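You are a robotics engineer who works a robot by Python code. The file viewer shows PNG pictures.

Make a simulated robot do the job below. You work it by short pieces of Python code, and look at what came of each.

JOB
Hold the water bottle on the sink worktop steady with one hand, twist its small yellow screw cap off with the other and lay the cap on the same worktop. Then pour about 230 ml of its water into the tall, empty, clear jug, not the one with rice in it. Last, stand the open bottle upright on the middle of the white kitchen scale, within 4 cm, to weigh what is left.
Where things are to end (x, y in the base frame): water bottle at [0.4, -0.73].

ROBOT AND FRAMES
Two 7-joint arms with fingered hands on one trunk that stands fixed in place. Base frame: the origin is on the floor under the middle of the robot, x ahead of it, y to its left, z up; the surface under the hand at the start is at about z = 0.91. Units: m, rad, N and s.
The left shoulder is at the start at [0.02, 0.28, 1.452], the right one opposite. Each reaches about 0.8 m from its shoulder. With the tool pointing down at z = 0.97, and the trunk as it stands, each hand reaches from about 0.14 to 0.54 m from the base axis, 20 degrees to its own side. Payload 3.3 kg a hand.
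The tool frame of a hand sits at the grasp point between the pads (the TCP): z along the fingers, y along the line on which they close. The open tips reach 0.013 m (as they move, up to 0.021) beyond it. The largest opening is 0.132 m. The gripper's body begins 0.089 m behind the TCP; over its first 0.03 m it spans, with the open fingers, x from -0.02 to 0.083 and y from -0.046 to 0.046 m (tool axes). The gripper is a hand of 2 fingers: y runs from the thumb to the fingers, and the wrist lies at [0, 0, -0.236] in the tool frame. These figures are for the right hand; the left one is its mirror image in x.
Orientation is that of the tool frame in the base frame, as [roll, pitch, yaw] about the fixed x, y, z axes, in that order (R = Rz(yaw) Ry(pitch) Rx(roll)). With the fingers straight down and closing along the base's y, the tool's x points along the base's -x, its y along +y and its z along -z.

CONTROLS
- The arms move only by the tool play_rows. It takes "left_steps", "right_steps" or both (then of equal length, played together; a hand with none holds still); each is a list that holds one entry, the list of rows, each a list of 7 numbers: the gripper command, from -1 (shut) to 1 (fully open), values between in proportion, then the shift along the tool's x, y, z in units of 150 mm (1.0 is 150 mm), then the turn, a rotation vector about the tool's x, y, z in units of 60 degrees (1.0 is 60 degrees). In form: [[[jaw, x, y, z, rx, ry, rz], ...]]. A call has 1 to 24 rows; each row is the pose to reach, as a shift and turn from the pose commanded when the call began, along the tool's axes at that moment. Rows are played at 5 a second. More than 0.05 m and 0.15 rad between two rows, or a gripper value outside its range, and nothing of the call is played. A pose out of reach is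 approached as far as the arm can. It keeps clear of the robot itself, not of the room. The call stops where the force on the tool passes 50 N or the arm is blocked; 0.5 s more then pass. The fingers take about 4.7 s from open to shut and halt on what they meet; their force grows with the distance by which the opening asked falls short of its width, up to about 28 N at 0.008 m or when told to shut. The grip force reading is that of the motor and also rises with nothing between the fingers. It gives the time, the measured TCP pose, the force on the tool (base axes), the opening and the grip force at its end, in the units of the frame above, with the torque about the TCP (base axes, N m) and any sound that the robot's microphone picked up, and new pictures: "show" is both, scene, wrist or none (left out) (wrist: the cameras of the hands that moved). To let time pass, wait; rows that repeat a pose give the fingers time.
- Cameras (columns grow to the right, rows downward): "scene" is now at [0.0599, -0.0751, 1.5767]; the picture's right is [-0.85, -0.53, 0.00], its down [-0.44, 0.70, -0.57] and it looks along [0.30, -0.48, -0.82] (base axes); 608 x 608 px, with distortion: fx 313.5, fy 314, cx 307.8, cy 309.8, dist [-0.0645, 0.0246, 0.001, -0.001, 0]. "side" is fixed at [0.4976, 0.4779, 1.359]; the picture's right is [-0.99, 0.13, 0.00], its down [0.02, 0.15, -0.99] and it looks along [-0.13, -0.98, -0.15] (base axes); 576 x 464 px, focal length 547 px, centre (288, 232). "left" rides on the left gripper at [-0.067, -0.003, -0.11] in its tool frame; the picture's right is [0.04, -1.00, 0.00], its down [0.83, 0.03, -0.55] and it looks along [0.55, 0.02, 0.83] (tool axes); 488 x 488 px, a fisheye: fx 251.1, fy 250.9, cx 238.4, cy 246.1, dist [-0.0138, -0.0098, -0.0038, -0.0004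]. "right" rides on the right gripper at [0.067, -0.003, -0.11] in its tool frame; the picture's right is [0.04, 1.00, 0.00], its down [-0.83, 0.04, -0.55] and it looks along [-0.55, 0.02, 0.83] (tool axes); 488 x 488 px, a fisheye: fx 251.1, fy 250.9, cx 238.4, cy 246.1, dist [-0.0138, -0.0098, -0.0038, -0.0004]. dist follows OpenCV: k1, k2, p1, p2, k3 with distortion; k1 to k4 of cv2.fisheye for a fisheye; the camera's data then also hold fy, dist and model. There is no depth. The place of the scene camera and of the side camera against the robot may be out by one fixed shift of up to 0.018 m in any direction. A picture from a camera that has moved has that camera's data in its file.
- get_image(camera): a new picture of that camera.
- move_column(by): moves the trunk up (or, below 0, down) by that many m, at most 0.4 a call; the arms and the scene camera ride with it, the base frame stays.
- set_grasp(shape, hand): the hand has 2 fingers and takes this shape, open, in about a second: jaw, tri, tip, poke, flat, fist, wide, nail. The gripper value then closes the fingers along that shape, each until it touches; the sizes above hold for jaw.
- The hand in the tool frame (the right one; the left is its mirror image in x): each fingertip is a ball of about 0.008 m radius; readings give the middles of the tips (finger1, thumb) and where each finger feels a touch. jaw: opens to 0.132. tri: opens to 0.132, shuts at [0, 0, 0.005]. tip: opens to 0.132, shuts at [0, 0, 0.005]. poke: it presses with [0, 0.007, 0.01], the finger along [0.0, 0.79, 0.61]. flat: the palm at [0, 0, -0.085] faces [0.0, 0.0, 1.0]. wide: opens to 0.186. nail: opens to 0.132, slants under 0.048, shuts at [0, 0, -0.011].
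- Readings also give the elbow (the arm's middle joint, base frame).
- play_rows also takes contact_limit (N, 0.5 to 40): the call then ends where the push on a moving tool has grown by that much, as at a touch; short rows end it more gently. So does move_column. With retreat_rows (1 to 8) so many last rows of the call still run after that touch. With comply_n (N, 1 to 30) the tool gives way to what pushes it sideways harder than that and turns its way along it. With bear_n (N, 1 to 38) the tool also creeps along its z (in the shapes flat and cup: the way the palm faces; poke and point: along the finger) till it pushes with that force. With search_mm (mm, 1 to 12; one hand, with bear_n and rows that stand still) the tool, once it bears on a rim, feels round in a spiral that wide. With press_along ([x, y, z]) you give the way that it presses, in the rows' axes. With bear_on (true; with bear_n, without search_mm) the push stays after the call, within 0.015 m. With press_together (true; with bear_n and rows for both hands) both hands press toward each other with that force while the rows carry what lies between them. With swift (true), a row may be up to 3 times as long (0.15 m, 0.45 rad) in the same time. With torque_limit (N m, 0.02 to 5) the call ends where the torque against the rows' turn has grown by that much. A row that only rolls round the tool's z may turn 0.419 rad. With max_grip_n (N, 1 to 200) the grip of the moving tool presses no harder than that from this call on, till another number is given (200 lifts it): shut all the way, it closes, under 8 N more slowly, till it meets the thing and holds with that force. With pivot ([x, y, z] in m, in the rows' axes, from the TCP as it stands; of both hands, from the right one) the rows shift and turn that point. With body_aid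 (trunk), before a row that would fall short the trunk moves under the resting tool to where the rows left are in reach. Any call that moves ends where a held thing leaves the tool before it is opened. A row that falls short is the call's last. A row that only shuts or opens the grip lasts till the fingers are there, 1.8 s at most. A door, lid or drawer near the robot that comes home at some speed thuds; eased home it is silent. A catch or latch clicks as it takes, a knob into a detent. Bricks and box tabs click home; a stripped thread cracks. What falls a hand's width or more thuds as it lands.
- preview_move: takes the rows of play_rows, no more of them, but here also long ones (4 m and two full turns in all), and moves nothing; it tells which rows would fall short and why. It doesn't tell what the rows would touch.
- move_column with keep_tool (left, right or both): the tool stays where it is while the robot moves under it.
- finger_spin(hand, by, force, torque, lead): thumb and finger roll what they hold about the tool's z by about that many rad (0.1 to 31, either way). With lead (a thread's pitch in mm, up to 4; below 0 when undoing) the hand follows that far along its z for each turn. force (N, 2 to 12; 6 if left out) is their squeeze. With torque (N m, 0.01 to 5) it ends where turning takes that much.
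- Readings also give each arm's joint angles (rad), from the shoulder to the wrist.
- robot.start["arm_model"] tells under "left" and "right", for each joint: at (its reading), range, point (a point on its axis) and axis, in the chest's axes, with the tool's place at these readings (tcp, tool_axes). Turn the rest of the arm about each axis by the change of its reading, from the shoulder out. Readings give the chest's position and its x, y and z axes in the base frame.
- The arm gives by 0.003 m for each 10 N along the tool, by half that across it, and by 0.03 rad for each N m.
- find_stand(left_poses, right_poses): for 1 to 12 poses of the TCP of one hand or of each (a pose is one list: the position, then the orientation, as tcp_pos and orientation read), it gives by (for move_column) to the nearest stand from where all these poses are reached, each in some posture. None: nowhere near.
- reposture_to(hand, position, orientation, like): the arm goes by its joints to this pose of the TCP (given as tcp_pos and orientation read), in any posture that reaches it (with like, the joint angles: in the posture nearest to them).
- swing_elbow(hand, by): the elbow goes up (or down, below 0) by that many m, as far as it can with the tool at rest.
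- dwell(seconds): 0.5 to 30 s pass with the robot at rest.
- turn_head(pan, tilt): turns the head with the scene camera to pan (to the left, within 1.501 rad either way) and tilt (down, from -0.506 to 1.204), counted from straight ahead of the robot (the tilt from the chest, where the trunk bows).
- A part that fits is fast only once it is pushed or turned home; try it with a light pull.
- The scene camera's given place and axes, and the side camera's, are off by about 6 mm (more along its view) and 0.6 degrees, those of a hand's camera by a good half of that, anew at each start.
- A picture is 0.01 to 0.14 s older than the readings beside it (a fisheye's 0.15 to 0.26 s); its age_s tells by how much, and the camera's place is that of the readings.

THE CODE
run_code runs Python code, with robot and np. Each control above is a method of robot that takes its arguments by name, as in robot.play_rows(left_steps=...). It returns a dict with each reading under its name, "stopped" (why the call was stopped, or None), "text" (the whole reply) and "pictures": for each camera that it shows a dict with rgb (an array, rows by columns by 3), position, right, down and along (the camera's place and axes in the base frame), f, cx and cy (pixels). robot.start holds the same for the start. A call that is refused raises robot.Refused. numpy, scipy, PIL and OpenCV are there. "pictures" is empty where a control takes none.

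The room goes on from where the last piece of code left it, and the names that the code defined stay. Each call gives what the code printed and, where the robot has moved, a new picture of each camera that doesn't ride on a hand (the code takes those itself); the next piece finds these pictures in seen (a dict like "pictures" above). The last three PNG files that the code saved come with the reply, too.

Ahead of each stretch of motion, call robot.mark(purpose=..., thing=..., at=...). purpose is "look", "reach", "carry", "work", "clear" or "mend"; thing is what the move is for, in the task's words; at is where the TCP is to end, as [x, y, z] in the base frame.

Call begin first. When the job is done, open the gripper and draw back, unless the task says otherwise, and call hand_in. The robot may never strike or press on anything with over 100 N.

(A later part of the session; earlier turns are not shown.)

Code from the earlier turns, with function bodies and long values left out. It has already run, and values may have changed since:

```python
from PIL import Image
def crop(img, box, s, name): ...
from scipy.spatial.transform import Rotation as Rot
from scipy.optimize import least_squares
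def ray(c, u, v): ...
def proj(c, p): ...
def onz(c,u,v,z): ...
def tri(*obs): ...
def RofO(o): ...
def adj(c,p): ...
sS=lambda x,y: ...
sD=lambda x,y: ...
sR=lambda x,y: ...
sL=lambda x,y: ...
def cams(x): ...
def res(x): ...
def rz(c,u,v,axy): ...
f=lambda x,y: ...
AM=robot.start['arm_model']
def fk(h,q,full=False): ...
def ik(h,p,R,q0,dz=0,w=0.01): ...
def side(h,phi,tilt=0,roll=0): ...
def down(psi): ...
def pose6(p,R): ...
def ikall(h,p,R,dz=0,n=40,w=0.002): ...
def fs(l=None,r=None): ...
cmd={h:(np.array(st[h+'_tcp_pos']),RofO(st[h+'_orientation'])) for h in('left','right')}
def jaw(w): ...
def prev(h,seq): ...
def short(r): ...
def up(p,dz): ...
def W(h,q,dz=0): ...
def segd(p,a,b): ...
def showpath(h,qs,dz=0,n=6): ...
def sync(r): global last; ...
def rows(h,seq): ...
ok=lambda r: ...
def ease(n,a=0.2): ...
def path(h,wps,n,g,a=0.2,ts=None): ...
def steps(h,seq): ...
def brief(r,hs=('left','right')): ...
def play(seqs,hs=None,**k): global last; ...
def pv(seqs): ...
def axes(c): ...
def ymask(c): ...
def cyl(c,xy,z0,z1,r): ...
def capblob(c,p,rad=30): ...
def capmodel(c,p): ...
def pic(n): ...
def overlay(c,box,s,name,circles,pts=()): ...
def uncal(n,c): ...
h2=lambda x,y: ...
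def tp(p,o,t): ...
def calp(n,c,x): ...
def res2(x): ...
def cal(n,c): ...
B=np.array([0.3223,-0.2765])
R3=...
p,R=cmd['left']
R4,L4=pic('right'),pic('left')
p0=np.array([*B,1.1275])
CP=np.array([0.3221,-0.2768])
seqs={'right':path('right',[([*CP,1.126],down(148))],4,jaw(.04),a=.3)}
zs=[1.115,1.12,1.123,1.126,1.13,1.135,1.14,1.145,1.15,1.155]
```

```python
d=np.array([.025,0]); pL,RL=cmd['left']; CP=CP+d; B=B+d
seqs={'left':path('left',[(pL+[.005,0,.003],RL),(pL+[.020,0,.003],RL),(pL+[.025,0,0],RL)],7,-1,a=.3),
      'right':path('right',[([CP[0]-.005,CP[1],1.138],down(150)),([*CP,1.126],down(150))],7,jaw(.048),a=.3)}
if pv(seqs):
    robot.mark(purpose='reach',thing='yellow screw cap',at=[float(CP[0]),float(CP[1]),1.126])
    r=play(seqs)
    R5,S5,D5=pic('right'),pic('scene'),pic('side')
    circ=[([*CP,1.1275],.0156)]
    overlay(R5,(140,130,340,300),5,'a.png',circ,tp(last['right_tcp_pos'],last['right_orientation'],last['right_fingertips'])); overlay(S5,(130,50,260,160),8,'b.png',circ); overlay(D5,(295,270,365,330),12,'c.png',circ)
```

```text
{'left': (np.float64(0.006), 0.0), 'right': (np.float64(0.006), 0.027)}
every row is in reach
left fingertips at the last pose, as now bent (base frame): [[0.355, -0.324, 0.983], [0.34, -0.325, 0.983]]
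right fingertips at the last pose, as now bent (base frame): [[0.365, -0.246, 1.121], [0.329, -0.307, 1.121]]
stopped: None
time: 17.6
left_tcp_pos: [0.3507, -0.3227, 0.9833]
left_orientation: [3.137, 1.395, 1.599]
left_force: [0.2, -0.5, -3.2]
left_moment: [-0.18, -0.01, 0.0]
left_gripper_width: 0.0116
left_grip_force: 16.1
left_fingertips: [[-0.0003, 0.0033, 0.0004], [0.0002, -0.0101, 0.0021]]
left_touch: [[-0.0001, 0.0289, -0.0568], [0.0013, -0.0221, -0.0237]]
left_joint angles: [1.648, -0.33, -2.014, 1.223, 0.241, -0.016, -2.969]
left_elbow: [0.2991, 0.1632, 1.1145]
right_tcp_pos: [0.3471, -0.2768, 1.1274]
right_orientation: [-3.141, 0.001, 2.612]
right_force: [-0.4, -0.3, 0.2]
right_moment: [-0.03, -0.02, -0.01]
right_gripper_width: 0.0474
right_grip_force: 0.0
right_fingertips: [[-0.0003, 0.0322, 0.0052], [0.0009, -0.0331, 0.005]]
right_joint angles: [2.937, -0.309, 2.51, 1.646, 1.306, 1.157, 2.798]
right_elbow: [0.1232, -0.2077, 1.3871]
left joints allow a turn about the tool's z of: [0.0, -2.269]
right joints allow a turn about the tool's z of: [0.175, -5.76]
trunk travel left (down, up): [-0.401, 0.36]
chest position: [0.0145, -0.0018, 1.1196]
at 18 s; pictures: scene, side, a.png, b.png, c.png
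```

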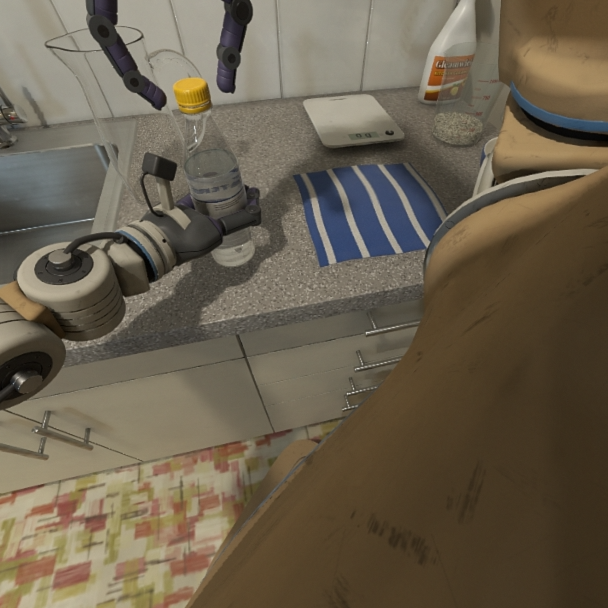

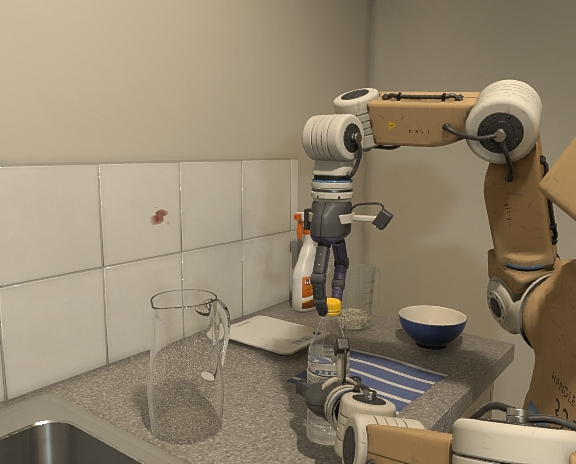

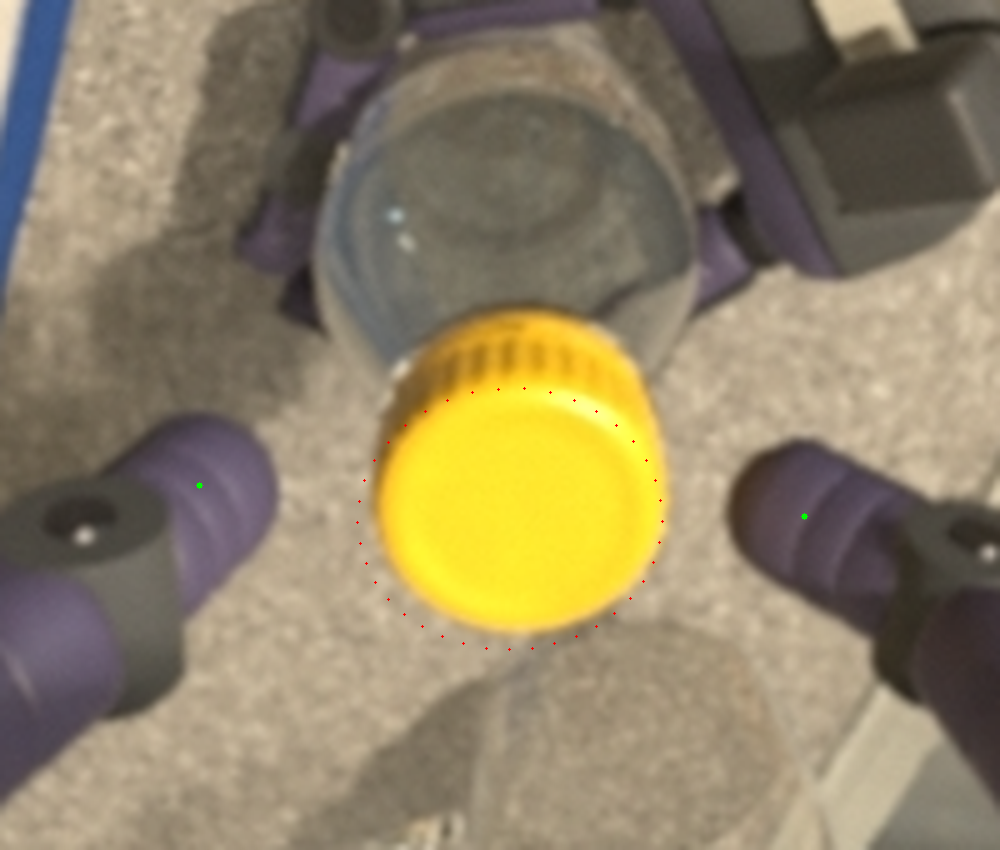

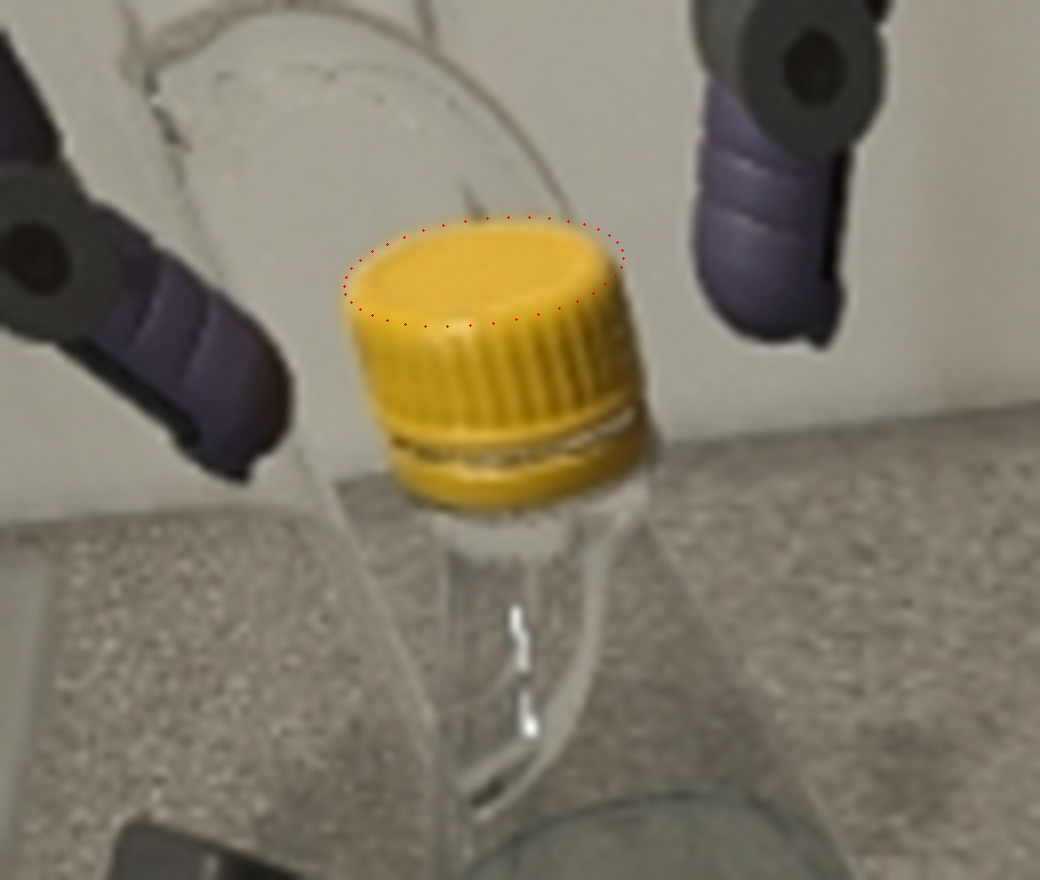

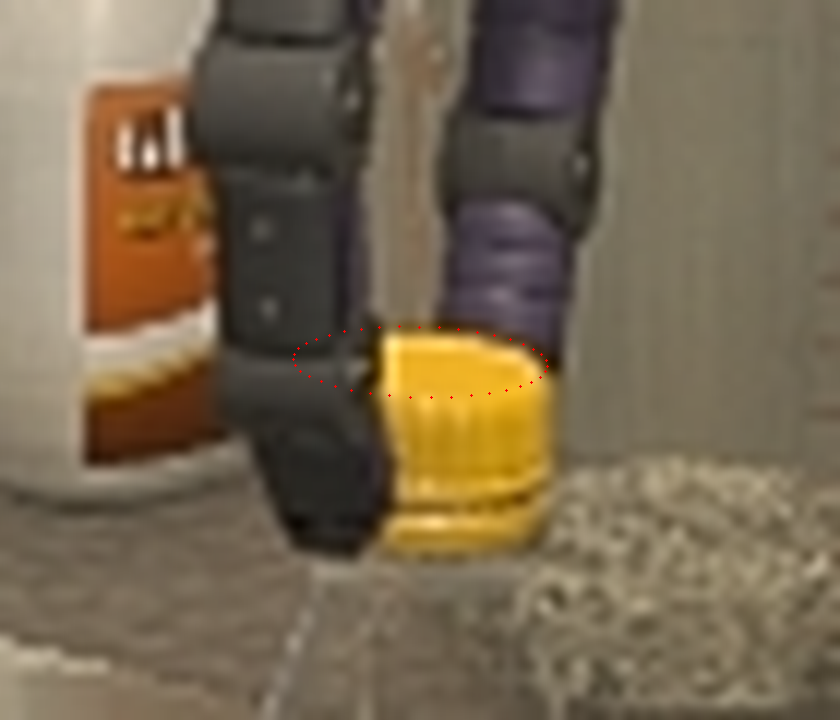

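```python
pL,RL=cmd['left']; pR,RR=cmd['right']
pL=pL+[-.0005,-.0005,-.0015]; pR=pR+RR@[.0007,.0007,.002]
r=play({'left':[(-1,pL,RL)]*2,'right':[(jaw(.036),pR,RR)]*2})
r=play({'right':[(-1,pR,RR)]*2},hs=('left','right'),max_grip_n=200)
R5,S5,L5=pic('right'),pic('scene'),pic('left')
crop(R5['rgb'],(140,130,340,300),5,'a.png'); crop(S5['rgb'],(130,50,260,160),8,'b.png')
```

```text
stopped: None
time: 18.4
left_tcp_pos: [0.3505, -0.3229, 0.9828]
left_orientation: [3.14, 1.392, 1.602]
left_force: [1.8, 0.1, 0.7]
left_moment: [-0.02, 0.02, -0.07]
left_gripper_width: 0.0107
left_grip_force: 15.9
left_fingertips: [[0.0005, 0.0039, 0.0018], [0.0002, -0.0101, 0.0021]]
left_touch: [[-0.0003, 0.029, -0.0574], [0.0014, -0.0218, -0.0236]]
left_joint angles: [1.649, -0.332, -2.014, 1.223, 0.236, -0.016, -2.965]
left_elbow: [0.3003, 0.1589, 1.1145]
right_tcp_pos: [0.3458, -0.2756, 1.123]
right_orientation: [-3.141, 0.001, 2.612]
right_force: [0.4, -1.2, 0.2]
right_moment: [-0.02, 0.02, 0.0]
right_gripper_width: 0.0332
right_grip_force: 0.0
right_fingertips: [[-0.0002, 0.0215, 0.0045], [0.0002, -0.0254, 0.0034]]
right_joint angles: [2.937, -0.318, 2.505, 1.656, 1.302, 1.148, 2.791]
right_elbow: [0.1248, -0.2054, 1.3866]
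left joints allow a turn about the tool's z of: [0.0, -2.269]
right joints allow a turn about the tool's z of: [0.175, -5.76]
trunk travel left (down, up): [-0.401, 0.36]
chest position: [0.0144, -0.0017, 1.1196]
stopped: None
time: 20.0
left_tcp_pos: [0.3508, -0.3231, 0.9823]
left_orientation: [-3.135, 1.389, 1.611]
left_force: [0.4, 1.5, 3.2]
left_mean force: [0.67, 0.8, 1.58]
left_moment: [0.02, 0.06, 0.04]
left_gripper_width: 0.0106
left_grip_force: 16.1
left_fingertips: [[0.0005, 0.0039, 0.0018], [0.0002, -0.0101, 0.0021]]
left_touch: [[0.0, 0.0291, -0.0568], [0.0014, -0.0224, -0.0228]]
left_joint angles: [1.649, -0.33, -2.012, 1.222, 0.234, -0.016, -2.964]
left_elbow: [0.2976, 0.162, 1.1179]
right_tcp_pos: [0.3462, -0.2752, 1.1227]
right_orientation: [-3.141, 0.001, 2.612]
right_force: [-0.3, -1.2, -1.8]
right_mean force: [0.0, -0.72, -0.19]
right_moment: [-0.03, -0.02, 0.01]
right_gripper_width: 0.0259
right_grip_force: 27.5
right_fingertips: [[0.0008, 0.0188, 0.0043], [-0.0004, -0.0213, 0.0038]]
right_touch: [[-0.0002, 0.0145, 0.0049], [-0.0005, -0.0166, 0.0039]]
right_joint angles: [2.936, -0.316, 2.506, 1.655, 1.302, 1.148, 2.793]
right_elbow: [0.1264, -0.2052, 1.384]
right joints allow a turn about the tool's z of: [0.175, -5.76]
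trunk travel left (down, up): [-0.401, 0.36]
chest position: [0.0143, -0.0017, 1.1195]
at 20 s; pictures: scene, side, a.png, b.png
```

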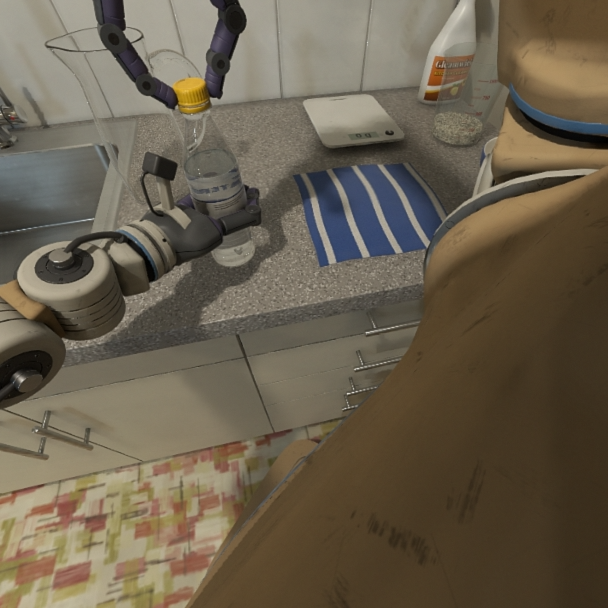

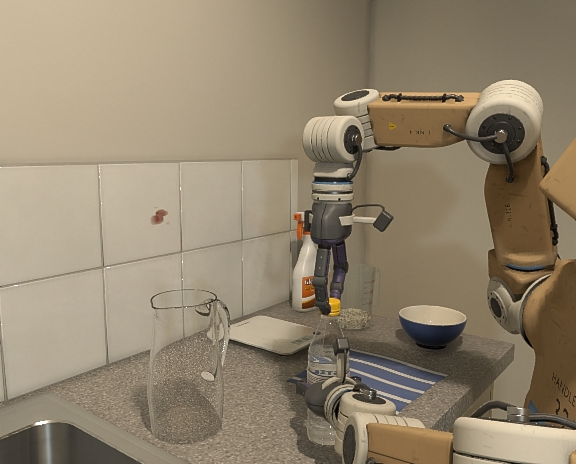

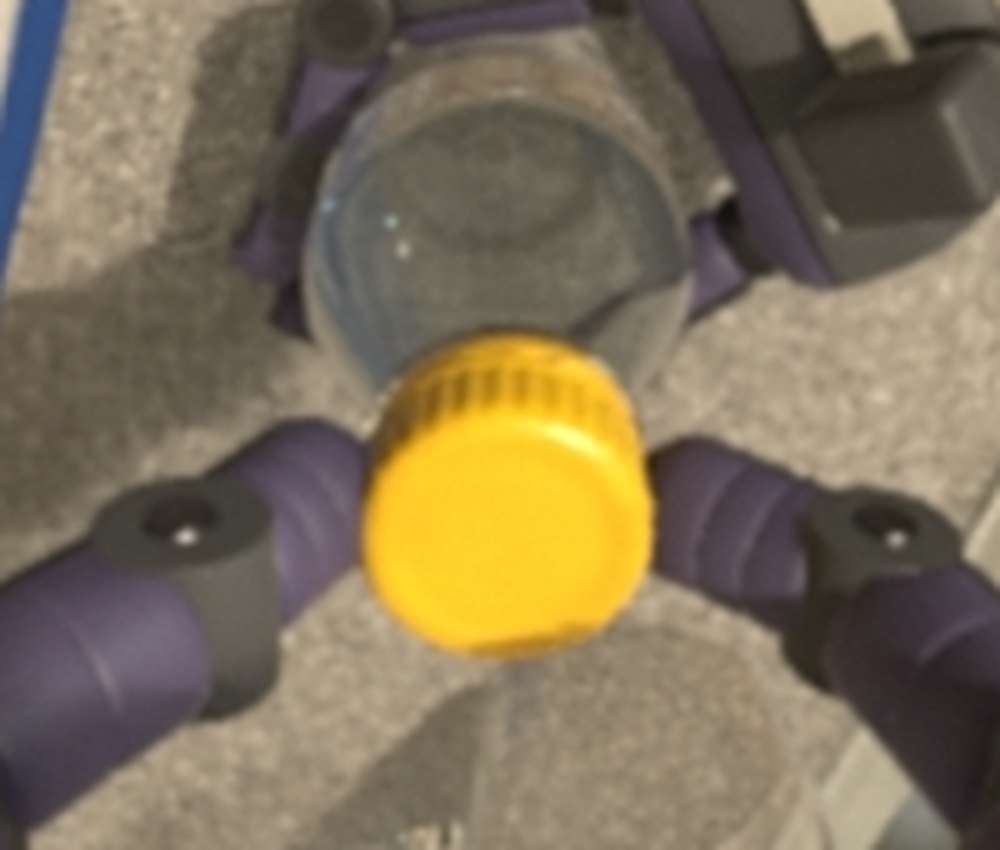

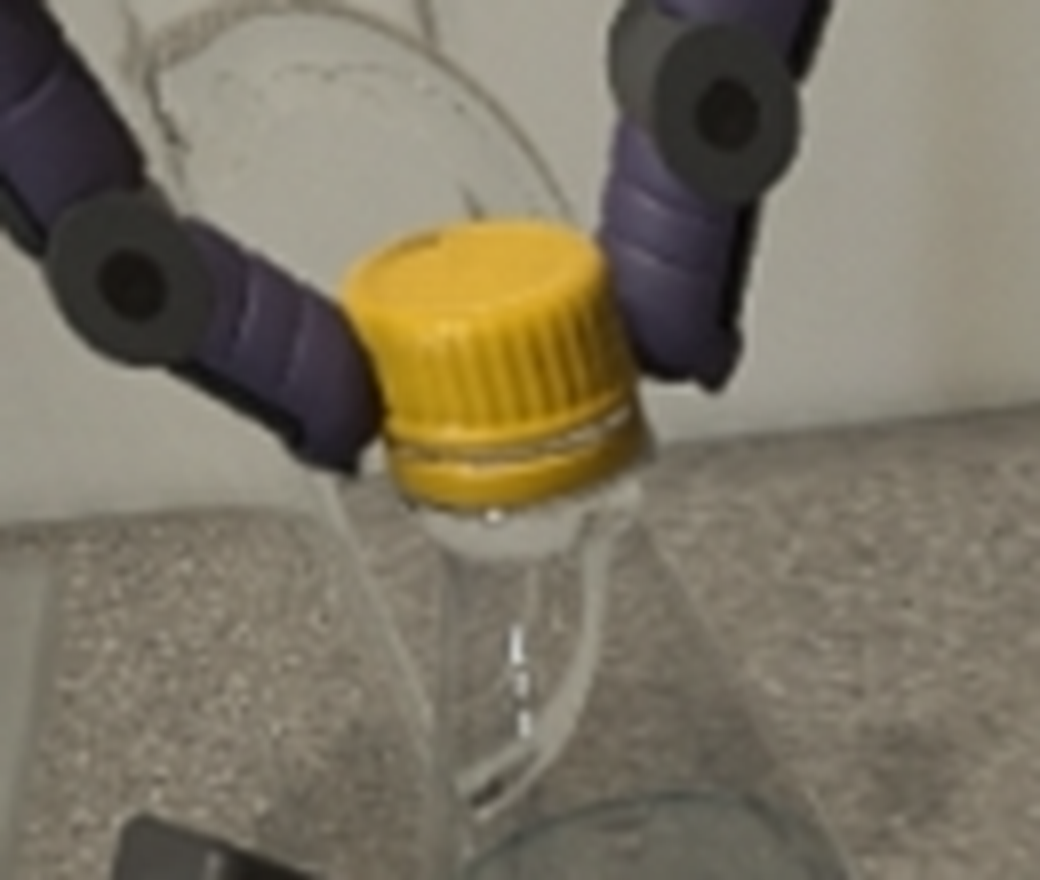

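```python
pR,RR=cmd['right']; PCAP=pR.copy()
seqs={'right':[(-1,pR+[0,0,.0004*a/50],down(150+a)) for a in (4,10,18,26,34,42,50)]}
if pv(seqs):
    robot.mark(purpose='work',thing='yellow screw cap',at=[float(v) for v in pR+[0,0,.003]])
    r=play(seqs,hs=('left','right'))
    R6,S6,L6=pic('right'),pic('scene'),pic('left')
    crop(R6['rgb'],(140,130,340,300),4,'a.png'); crop(S6['rgb'],(130,50,260,160),6,'b.png')
    Image.fromarray(np.hstack([L5['rgb'],L6['rgb']]).astype(np.uint8)).save('c.png')
```

```text
{'right': (np.float64(0.0), 0.14)}
every row is in reach
right fingertips at the last pose, as now bent (base frame): [[0.34, -0.256, 1.119], [0.354, -0.295, 1.121]]
stopped: None
time: 21.8
left_tcp_pos: [0.3511, -0.3221, 0.9827]
left_orientation: [-3.104, 1.392, 1.644]
left_force: [1.4, 1.9, 1.9]
left_moment: [-0.05, 0.25, -0.07]
left_gripper_width: 0.0095
left_grip_force: 15.7
left_fingertips: [[0.0005, 0.0039, 0.0018], [-0.0003, -0.0093, 0.0021]]
left_touch: [[0.0001, 0.0277, -0.0561], [0.0011, -0.0215, -0.0262]]
left_joint angles: [1.646, -0.328, -2.012, 1.222, 0.237, -0.014, -2.962]
left_elbow: [0.2999, 0.165, 1.1121]
right_tcp_pos: [0.346, -0.2753, 1.1246]
right_orientation: [3.139, -0.001, -2.793]
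right_force: [-2.1, -1.1, -0.8]
right_moment: [0.05, 0.04, -0.01]
right_gripper_width: 0.0253
right_grip_force: 27.8
right_fingertips: [[0.0008, 0.0188, 0.0043], [0.0005, -0.0204, 0.0034]]
right_touch: [[-0.0013, 0.0152, 0.0047], [-0.0011, -0.0151, 0.0043]]
right_joint angles: [2.936, -0.316, 2.508, 1.656, 1.307, 1.152, 1.92]
right_elbow: [0.1253, -0.2061, 1.3865]
right joints allow a turn about the tool's z of: [1.047, -4.887]
trunk travel left (down, up): [-0.401, 0.36]
chest position: [0.0141, -0.0016, 1.12]
at 22 s; pictures: scene, side, a.png, b.png, c.png
```

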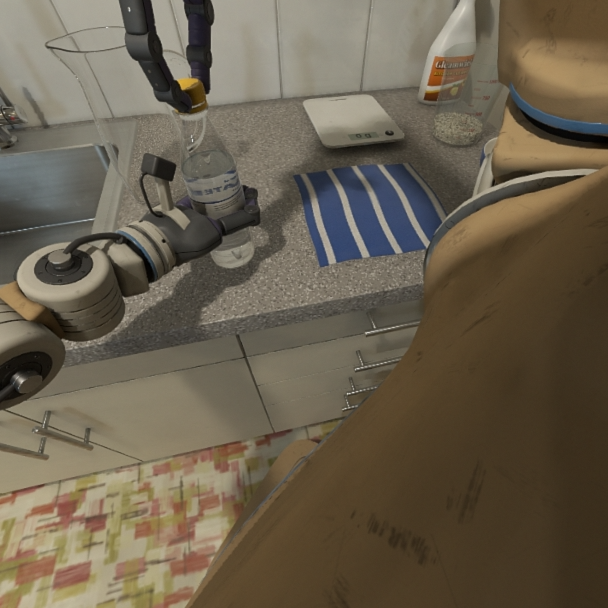

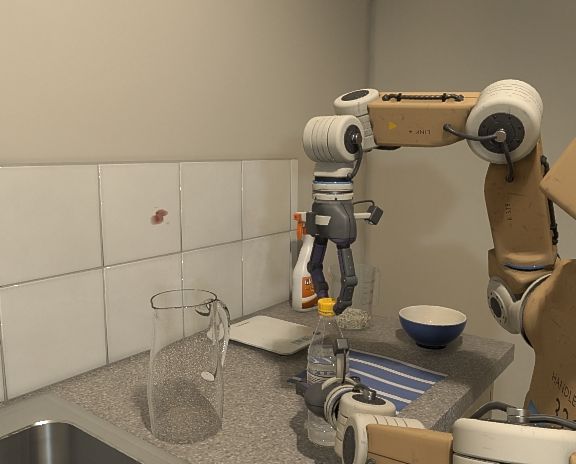

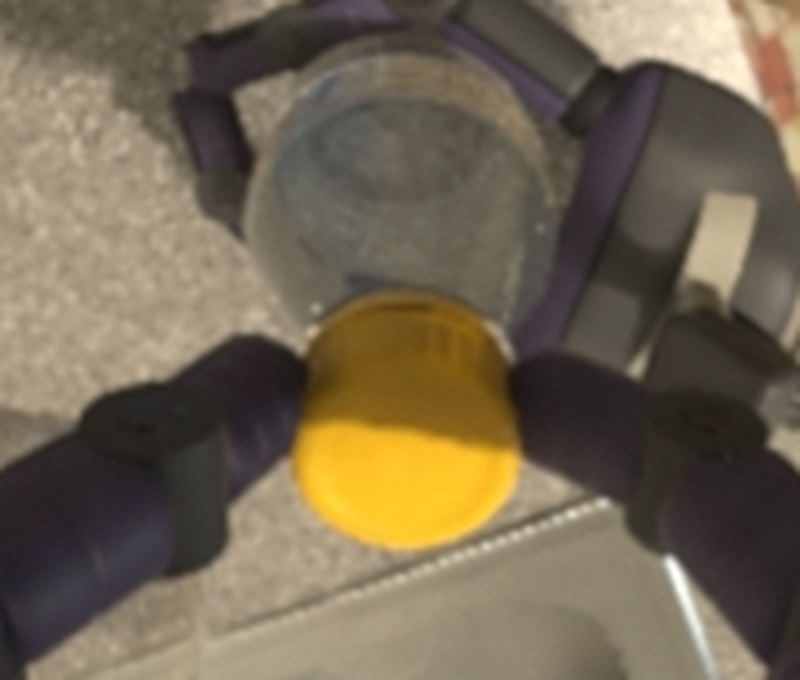

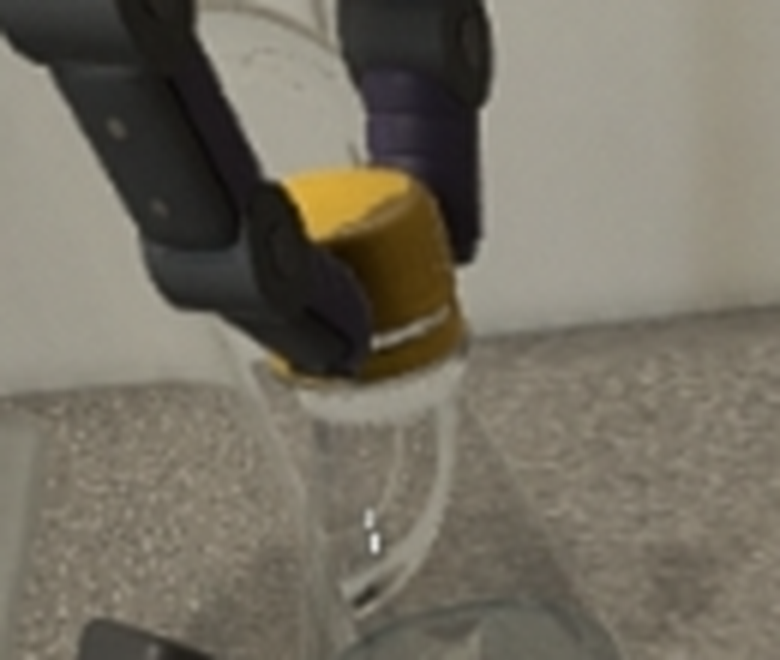

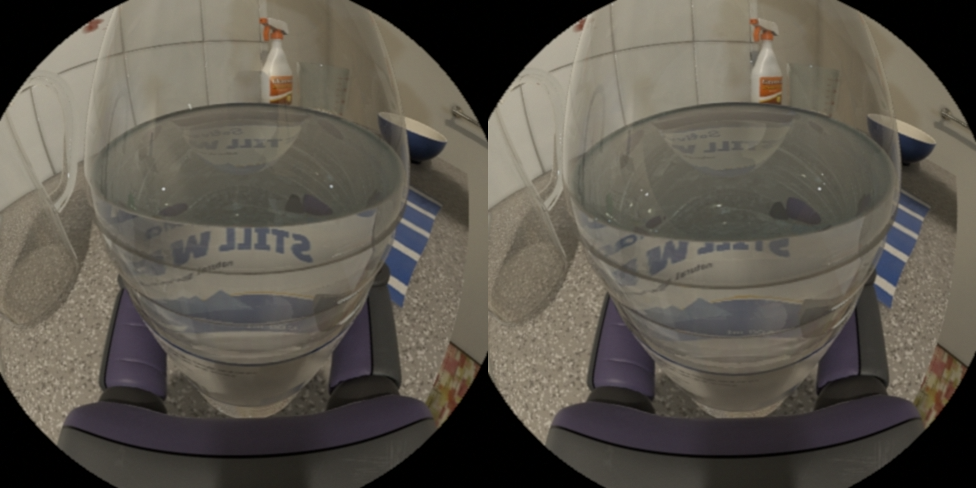

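```python
pR,RR=cmd['right']; off=np.array([-.001,0,0]); c0=pR+RR@off
s=ease(17,.15); seq=[]
for u in s:
    R=down(200+272*u); c=c0+np.array([-.0012,-.001,0])*min(1,u*3)+[0,0,.0028*u]
    seq.append((-1,c-R@off,R))
seqs={'right':seq}
if pv(seqs):
  try:
    r=play(seqs,hs=('left','right'))
    R6,S6,L6=pic('right'),pic('scene'),pic('left')
    crop(R6['rgb'],(140,130,340,300),4,'a.png'); crop(S6['rgb'],(130,50,260,160),6,'b.png')
    Image.fromarray(np.hstack([L5['rgb'],L6['rgb']]).astype(np.uint8)).save('c.png')
  except robot.Refused as e: print(e)
```

```text
{'right': (np.float64(0.0), 0.329)}
every row is in reach
right fingertips at the last pose, as now bent (base frame): [[0.365, -0.267, 1.122], [0.328, -0.282, 1.123]]
stopped: None
time: 25.7
left_tcp_pos: [0.3497, -0.324, 0.9807]
left_orientation: [-3.14, 1.386, 1.605]
left_force: [1.8, -3.1, 3.1]
left_moment: [0.14, 0.01, -0.04]
left_gripper_width: 0.0095
left_grip_force: 16.1
left_fingertips: [[0.0005, 0.0039, 0.0018], [-0.0003, -0.0093, 0.0021]]
left_touch: [[0.0002, 0.0287, -0.0557], [0.0009, -0.0203, -0.0262]]
left_joint angles: [1.655, -0.333, -2.011, 1.218, 0.229, -0.012, -2.96]
left_elbow: [0.2984, 0.1589, 1.1169]
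right_tcp_pos: [0.3453, -0.2738, 1.129]
right_orientation: [3.139, 0.005, 1.951]
right_force: [-0.7, 1.8, -0.2]
right_moment: [-0.03, 0.01, 0.03]
right_gripper_width: 0.0255
right_grip_force: 15.7
right_fingertips: [[0.0008, 0.0188, 0.0043], [0.0005, -0.0204, 0.0034]]
right_touch: [[-0.0005, 0.0148, 0.0046], [-0.0008, -0.0151, 0.0036]]
right_joint angles: [2.923, -0.323, 2.477, 1.625, 1.377, 1.147, -2.777]
right_elbow: [0.1231, -0.2056, 1.3827]
right joints allow a turn about the tool's z of: [5.76, -0.175]
trunk travel left (down, up): [-0.401, 0.36]
chest position: [0.0149, -0.0019, 1.1189]
at 26 s; pictures: scene, side, a.png, b.png, c.png
```

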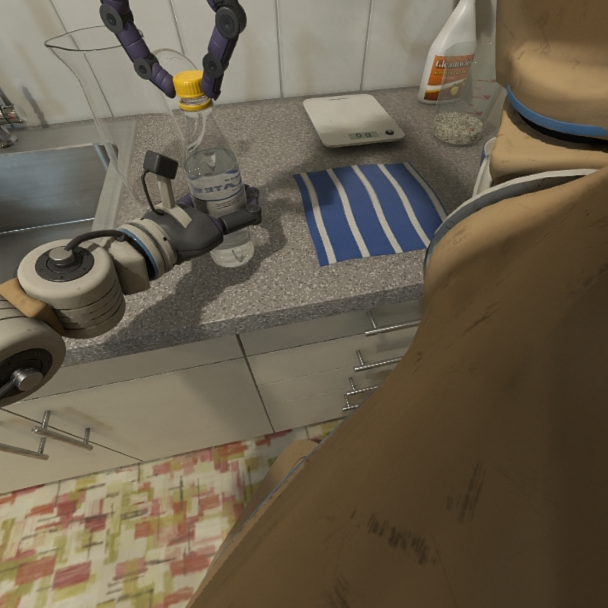

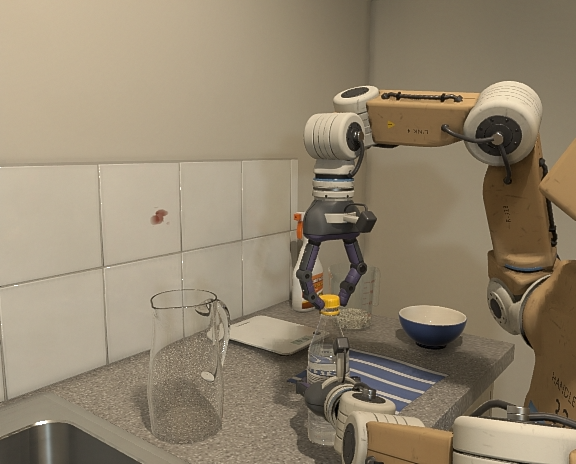

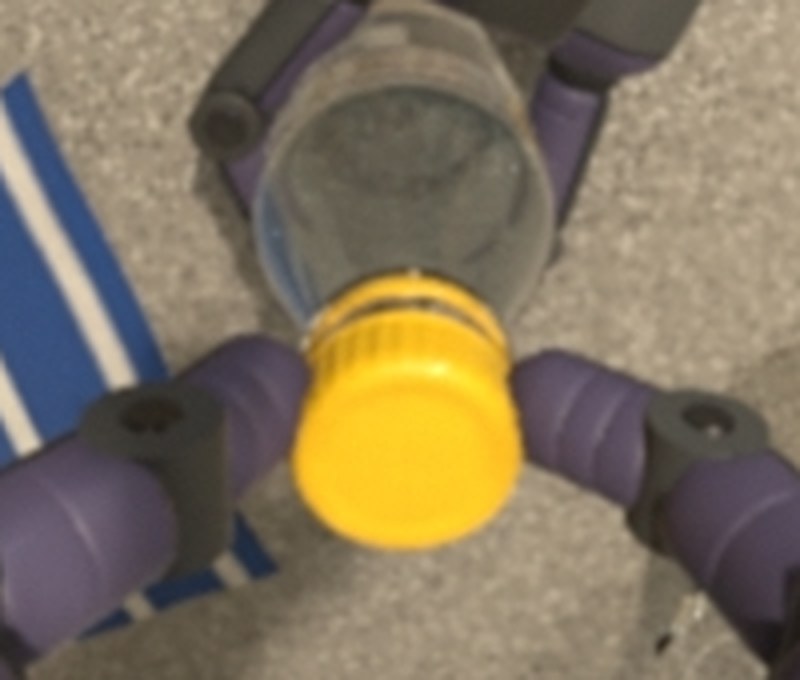

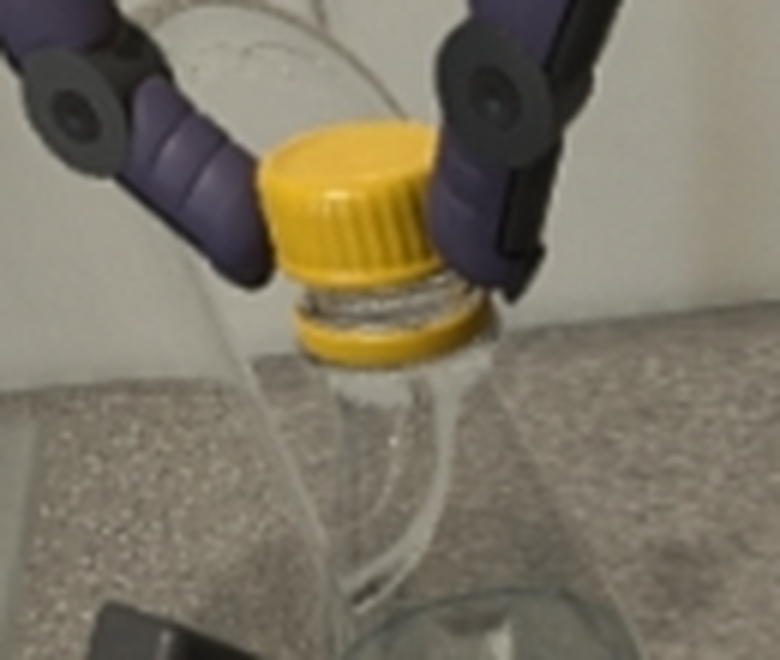

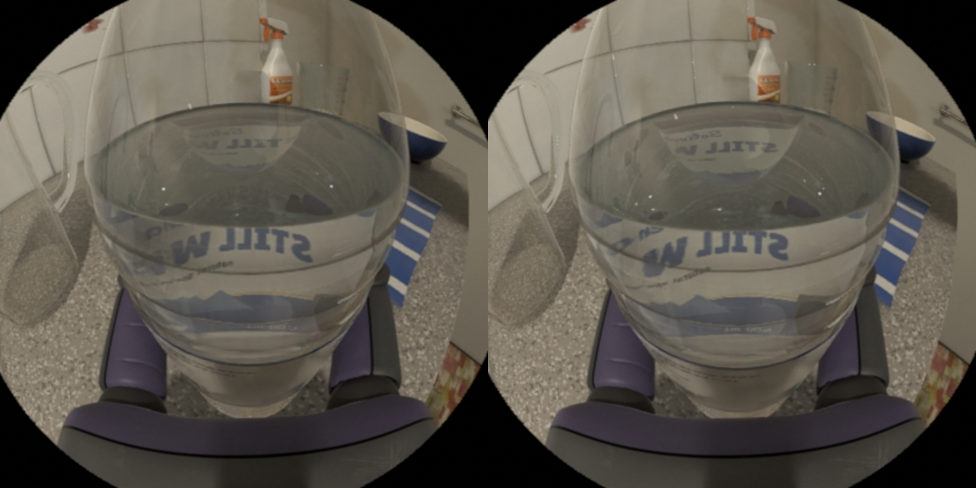

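```python
pR,RR=cmd['right']; print(pR)
seqs={'right':[(-1,pR+[.0003,0,z],RR) for z in (.003,.007,.012,.017,.021)]}
if pv(seqs):
    robot.mark(purpose='carry',thing='yellow screw cap',at=[0.44,-0.51,0.925])
    r=play(seqs,hs=('left','right'),contact_limit=4)
    S6=pic('scene'); crop(S6['rgb'],(130,30,260,160),6,'b.png')
```

```text
[ 0.3462 -0.2756  1.1272]
{'right': (np.float64(0.005), 0)}
every row is in reach
right fingertips at the last pose, as now bent (base frame): [[0.365, -0.267, 1.143], [0.328, -0.282, 1.144]]
stopped: None
time: 27.3
left_tcp_pos: [0.3497, -0.3227, 0.9827]
left_orientation: [-3.139, 1.391, 1.607]
left_force: [0.2, 0.4, 1.9]
left_moment: [0.0, 0.03, 0.02]
left_gripper_width: 0.0095
left_grip_force: 16.1
left_fingertips: [[0.0005, 0.0039, 0.0018], [-0.0003, -0.0093, 0.0021]]
left_touch: [[-0.0001, 0.0283, -0.0563], [0.0011, -0.0207, -0.0263]]
left_joint angles: [1.651, -0.33, -2.012, 1.223, 0.234, -0.016, -2.964]
left_elbow: [0.2984, 0.1599, 1.1133]
right_tcp_pos: [0.3449, -0.2743, 1.1502]
right_orientation: [3.14, 0.0, 1.952]
right_force: [-0.3, -0.2, 0.9]
right_moment: [-0.01, 0.0, 0.03]
right_gripper_width: 0.0248
right_grip_force: 12.7
right_fingertips: [[0.0008, 0.0188, 0.0043], [-0.0002, -0.0213, 0.0045]]
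right_touch: [[-0.0009, 0.0149, 0.005], [-0.0009, -0.0153, 0.0043]]
right_joint angles: [2.948, -0.223, 2.574, 1.52, 1.422, 1.25, -2.628]
right_elbow: [0.1221, -0.2321, 1.3922]
right joints allow a turn about the tool's z of: [5.585, -0.349]
trunk travel left (down, up): [-0.401, 0.36]
chest position: [0.0149, -0.0018, 1.119]
at 27 s; pictures: scene, side, b.png
```

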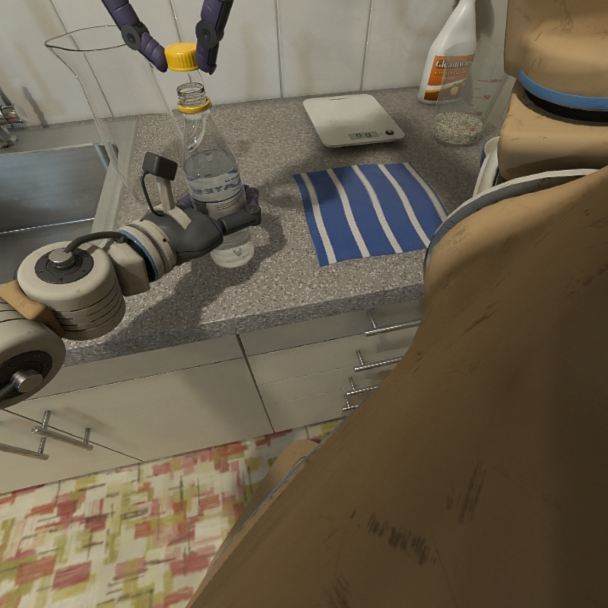

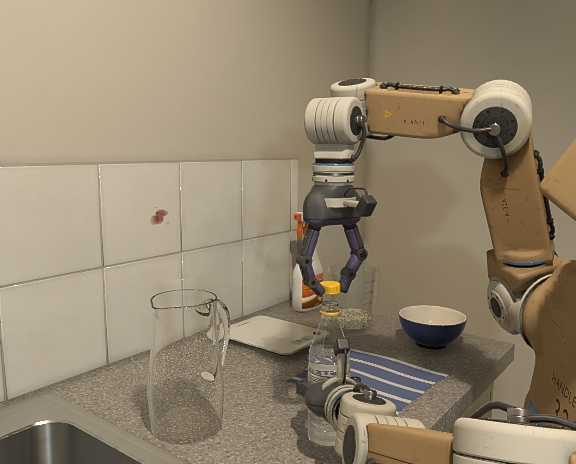

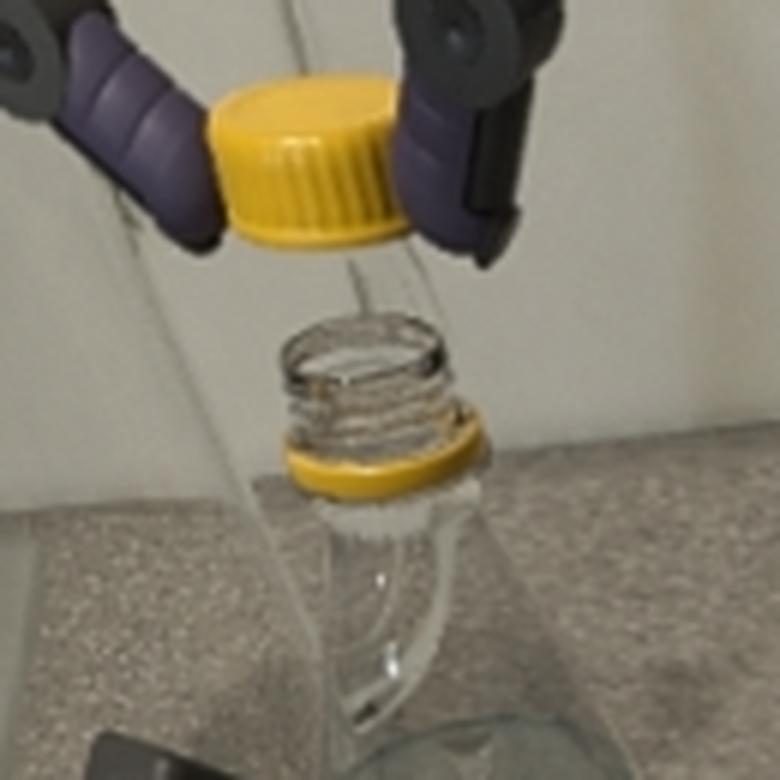

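```python
J=np.array([0.562,-0.3365]); ZR=1.119
rgR=np.array(AM['right']['range'])
def ik_el(p,R,q0,dz,ez):
    def r(q):
        a,b,e,w=W('right',q,dz)
        return np.r_[(a-p)*10,Rot.from_matrix(b@R.T).as_rotvec()*2,(e[2]-ez)*1.0,.002*(q-q0)]
    s=least_squares(r,np.clip(q0,rgR[:,0]+1e-3,rgR[:,1]-1e-3),bounds=(rgR[:,0],rgR[:,1]))
    a,b,e,w=W('right',s.x,dz)
    return s.x,np.linalg.norm(a-p),Rot.from_matrix(b@R.T).magnitude(),e
def tilted(psi,az,t):
    az=np.radians(az); return Rot.from_rotvec(np.radians(t)*np.array([np.sin(az),-np.cos(az),0])).as_matrix()@down(psi)
def swivel(p,R,dz,q0):
    p=np.array(p); q,e,a,el=ik('right',p,R,q0,dz,.002); print('start',q.round(2),e,a,el.round(2))
    z=el[2]
    for i in range(30):
        z-=.03; q,e,a,el2=ik_el(p,R,q,dz,z); print('  ',q.round(2),round(e,4),round(a,3),el2.round(2))
        if el2[2]>z+.02: break
    return q
q0=np.array([1.6,-.1,2.2,1.2,1,.2,-1.5])
qa=swivel([.44,-.50,.97],down(405),-.11,q0)
qb=swivel([.42,-.46,.97],down(405),-.11,q0)
def gpose(axis_pt,phi,tl=10,theta=0,depth=.05):
    R=Rot.from_rotvec(np.radians(theta)*np.array([np.cos(np.radians(phi)),np.sin(np.radians(phi)),0])).as_matrix()@side('right',phi,tl,180)
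    return np.array(axis_pt)+depth*R[:,2],R
qd=np.array([-.5,.3,.2,1.9,-.4,.4,-1.4])
for phi in (10,25,40,55):
    p,R=gpose([*B,1.007],phi)
    print('pre',phi,*ik('right',p-.11*R[:,2],R,qd,-.11)); print('grasp',phi,*ik('right',p,R,qd,-.11))
    a=np.radians(phi+90); p,R=gpose([*(J+.135*np.array([np.cos(a),np.sin(a)])),1.155],phi,10,90)
    print('pour',phi,*ik('right',p,R,qd*[0,1,1,1,1,0,0],-.11))
for phi in (-20,-35,-50):
    print('scale',phi,*ik('right',*gpose([.398,-.726,1.025],phi),qd,-.11))
```

```text
start [ 1.6   0.2   2.08  0.91  1.17  0.33 -1.96] 0.0 0.0 [ 0.3  -0.36  1.34]
   [ 1.46  0.19  1.71  0.72  1.41  0.02 -1.7 ] 0.0 0.0 [ 0.3  -0.36  1.31]
   [ 1.42  0.19  1.58  0.66  1.47 -0.11 -1.63] 0.0002 0.001 [ 0.3  -0.36  1.3 ]
start [ 1.64  0.    2.05  1.25  1.14  0.21 -2.06] 0.0 0.0 [ 0.31 -0.31  1.35]
   [ 1.52 -0.03  1.79  1.17  1.34  0.04 -1.93] 0.0 0.0 [ 0.31 -0.3   1.32]
   [ 1.43 -0.04  1.61  1.1   1.47 -0.11 -1.85] 0.0001 0.0 [ 0.31 -0.3   1.3 ]
   [ 1.43 -0.04  1.61  1.11  1.47 -0.11 -1.85] 0.0004 0.002 [ 0.31 -0.3   1.3 ]
pre 10 [-0.919   0.0989  0.1998  2.2581 -0.2496  0.0867 -1.4099] 0.0 0.0 [-0.1941 -0.3146  1.1452]
grasp 10 [-0.5198  0.1279  0.0602  2.0534 -0.1848 -0.1164 -1.4367] 0.0 0.0 [-0.0998 -0.3191  1.0782]
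pour 10 [ 0.2359  0.0978 -0.0485  1.7931 -0.3503 -0.3959  0.2522] 0.0 0.0 [ 0.1143 -0.3072  1.0674]
pre 25 [-0.8339  0.3089  0.4096  2.1495 -0.5407  0.2267 -1.2227] 0.0 0.0 [-0.1664 -0.3796  1.1393]
grasp 25 [-0.4665  0.3272  0.1297  1.9861 -0.439   0.0021 -1.2653] 0.0 0.0 [-0.0794 -0.3773  1.0848]
pour 25 [ 0.23    0.3083  0.0176  1.8092 -0.6791 -0.1909  0.5312] 0.0 0.0 [ 0.1098 -0.369   1.0791]
pre 40 [-0.7217  0.5855  0.4346  1.9592 -0.6963  0.4392 -1.1505] 0.0 0.0 [-0.1176 -0.4511  1.1485]
grasp 40 [-0.3666  0.5299  0.1085  1.8653 -0.6209  0.1909 -1.1757] 0.0 0.0 [-0.0442 -0.4301  1.0995]
pour 40 [ 0.2698  0.5247  0.0037  1.7233 -0.8604  0.1392  0.6576] 0.0 0.0 [ 0.1135 -0.4261  1.1074]
pre 55 [-0.5296  0.8899  0.2478  1.7041 -0.768   0.7005 -1.1716] 0.0 0.0 [-0.0471 -0.5109  1.1752]
grasp 55 [-0.1954  0.7113 -0.0198  1.6954 -0.7719  0.4138 -1.1778] 0.0 0.0 [ 0.004  -0.4699  1.1204]
pour 55 [ 0.3995  0.7223 -0.1345  1.5237 -0.9991  0.5215  0.6217] 0.0 0.0001 [ 0.1309 -0.4699  1.15  ]
scale -20 [-0.0198  0.7498  0.4975  0.9573 -0.3339  0.2297 -1.0157] 0.0 0.0 [ 0.04   -0.4886  1.1383]
scale -35 [ 0.0125  0.5592  0.5749  1.157  -0.1174 -0.0623 -1.1217] 0.0 0.0 [ 0.0459 -0.4478  1.1043]
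scale -50 [ 0.1354  0.4077  0.5639  1.2066  0.1817 -0.2078 -1.3041] 0.0 0.0 [ 0.0781 -0.4096  1.087 ]
at 27 s; pictures: none, as the robot has not moved
```

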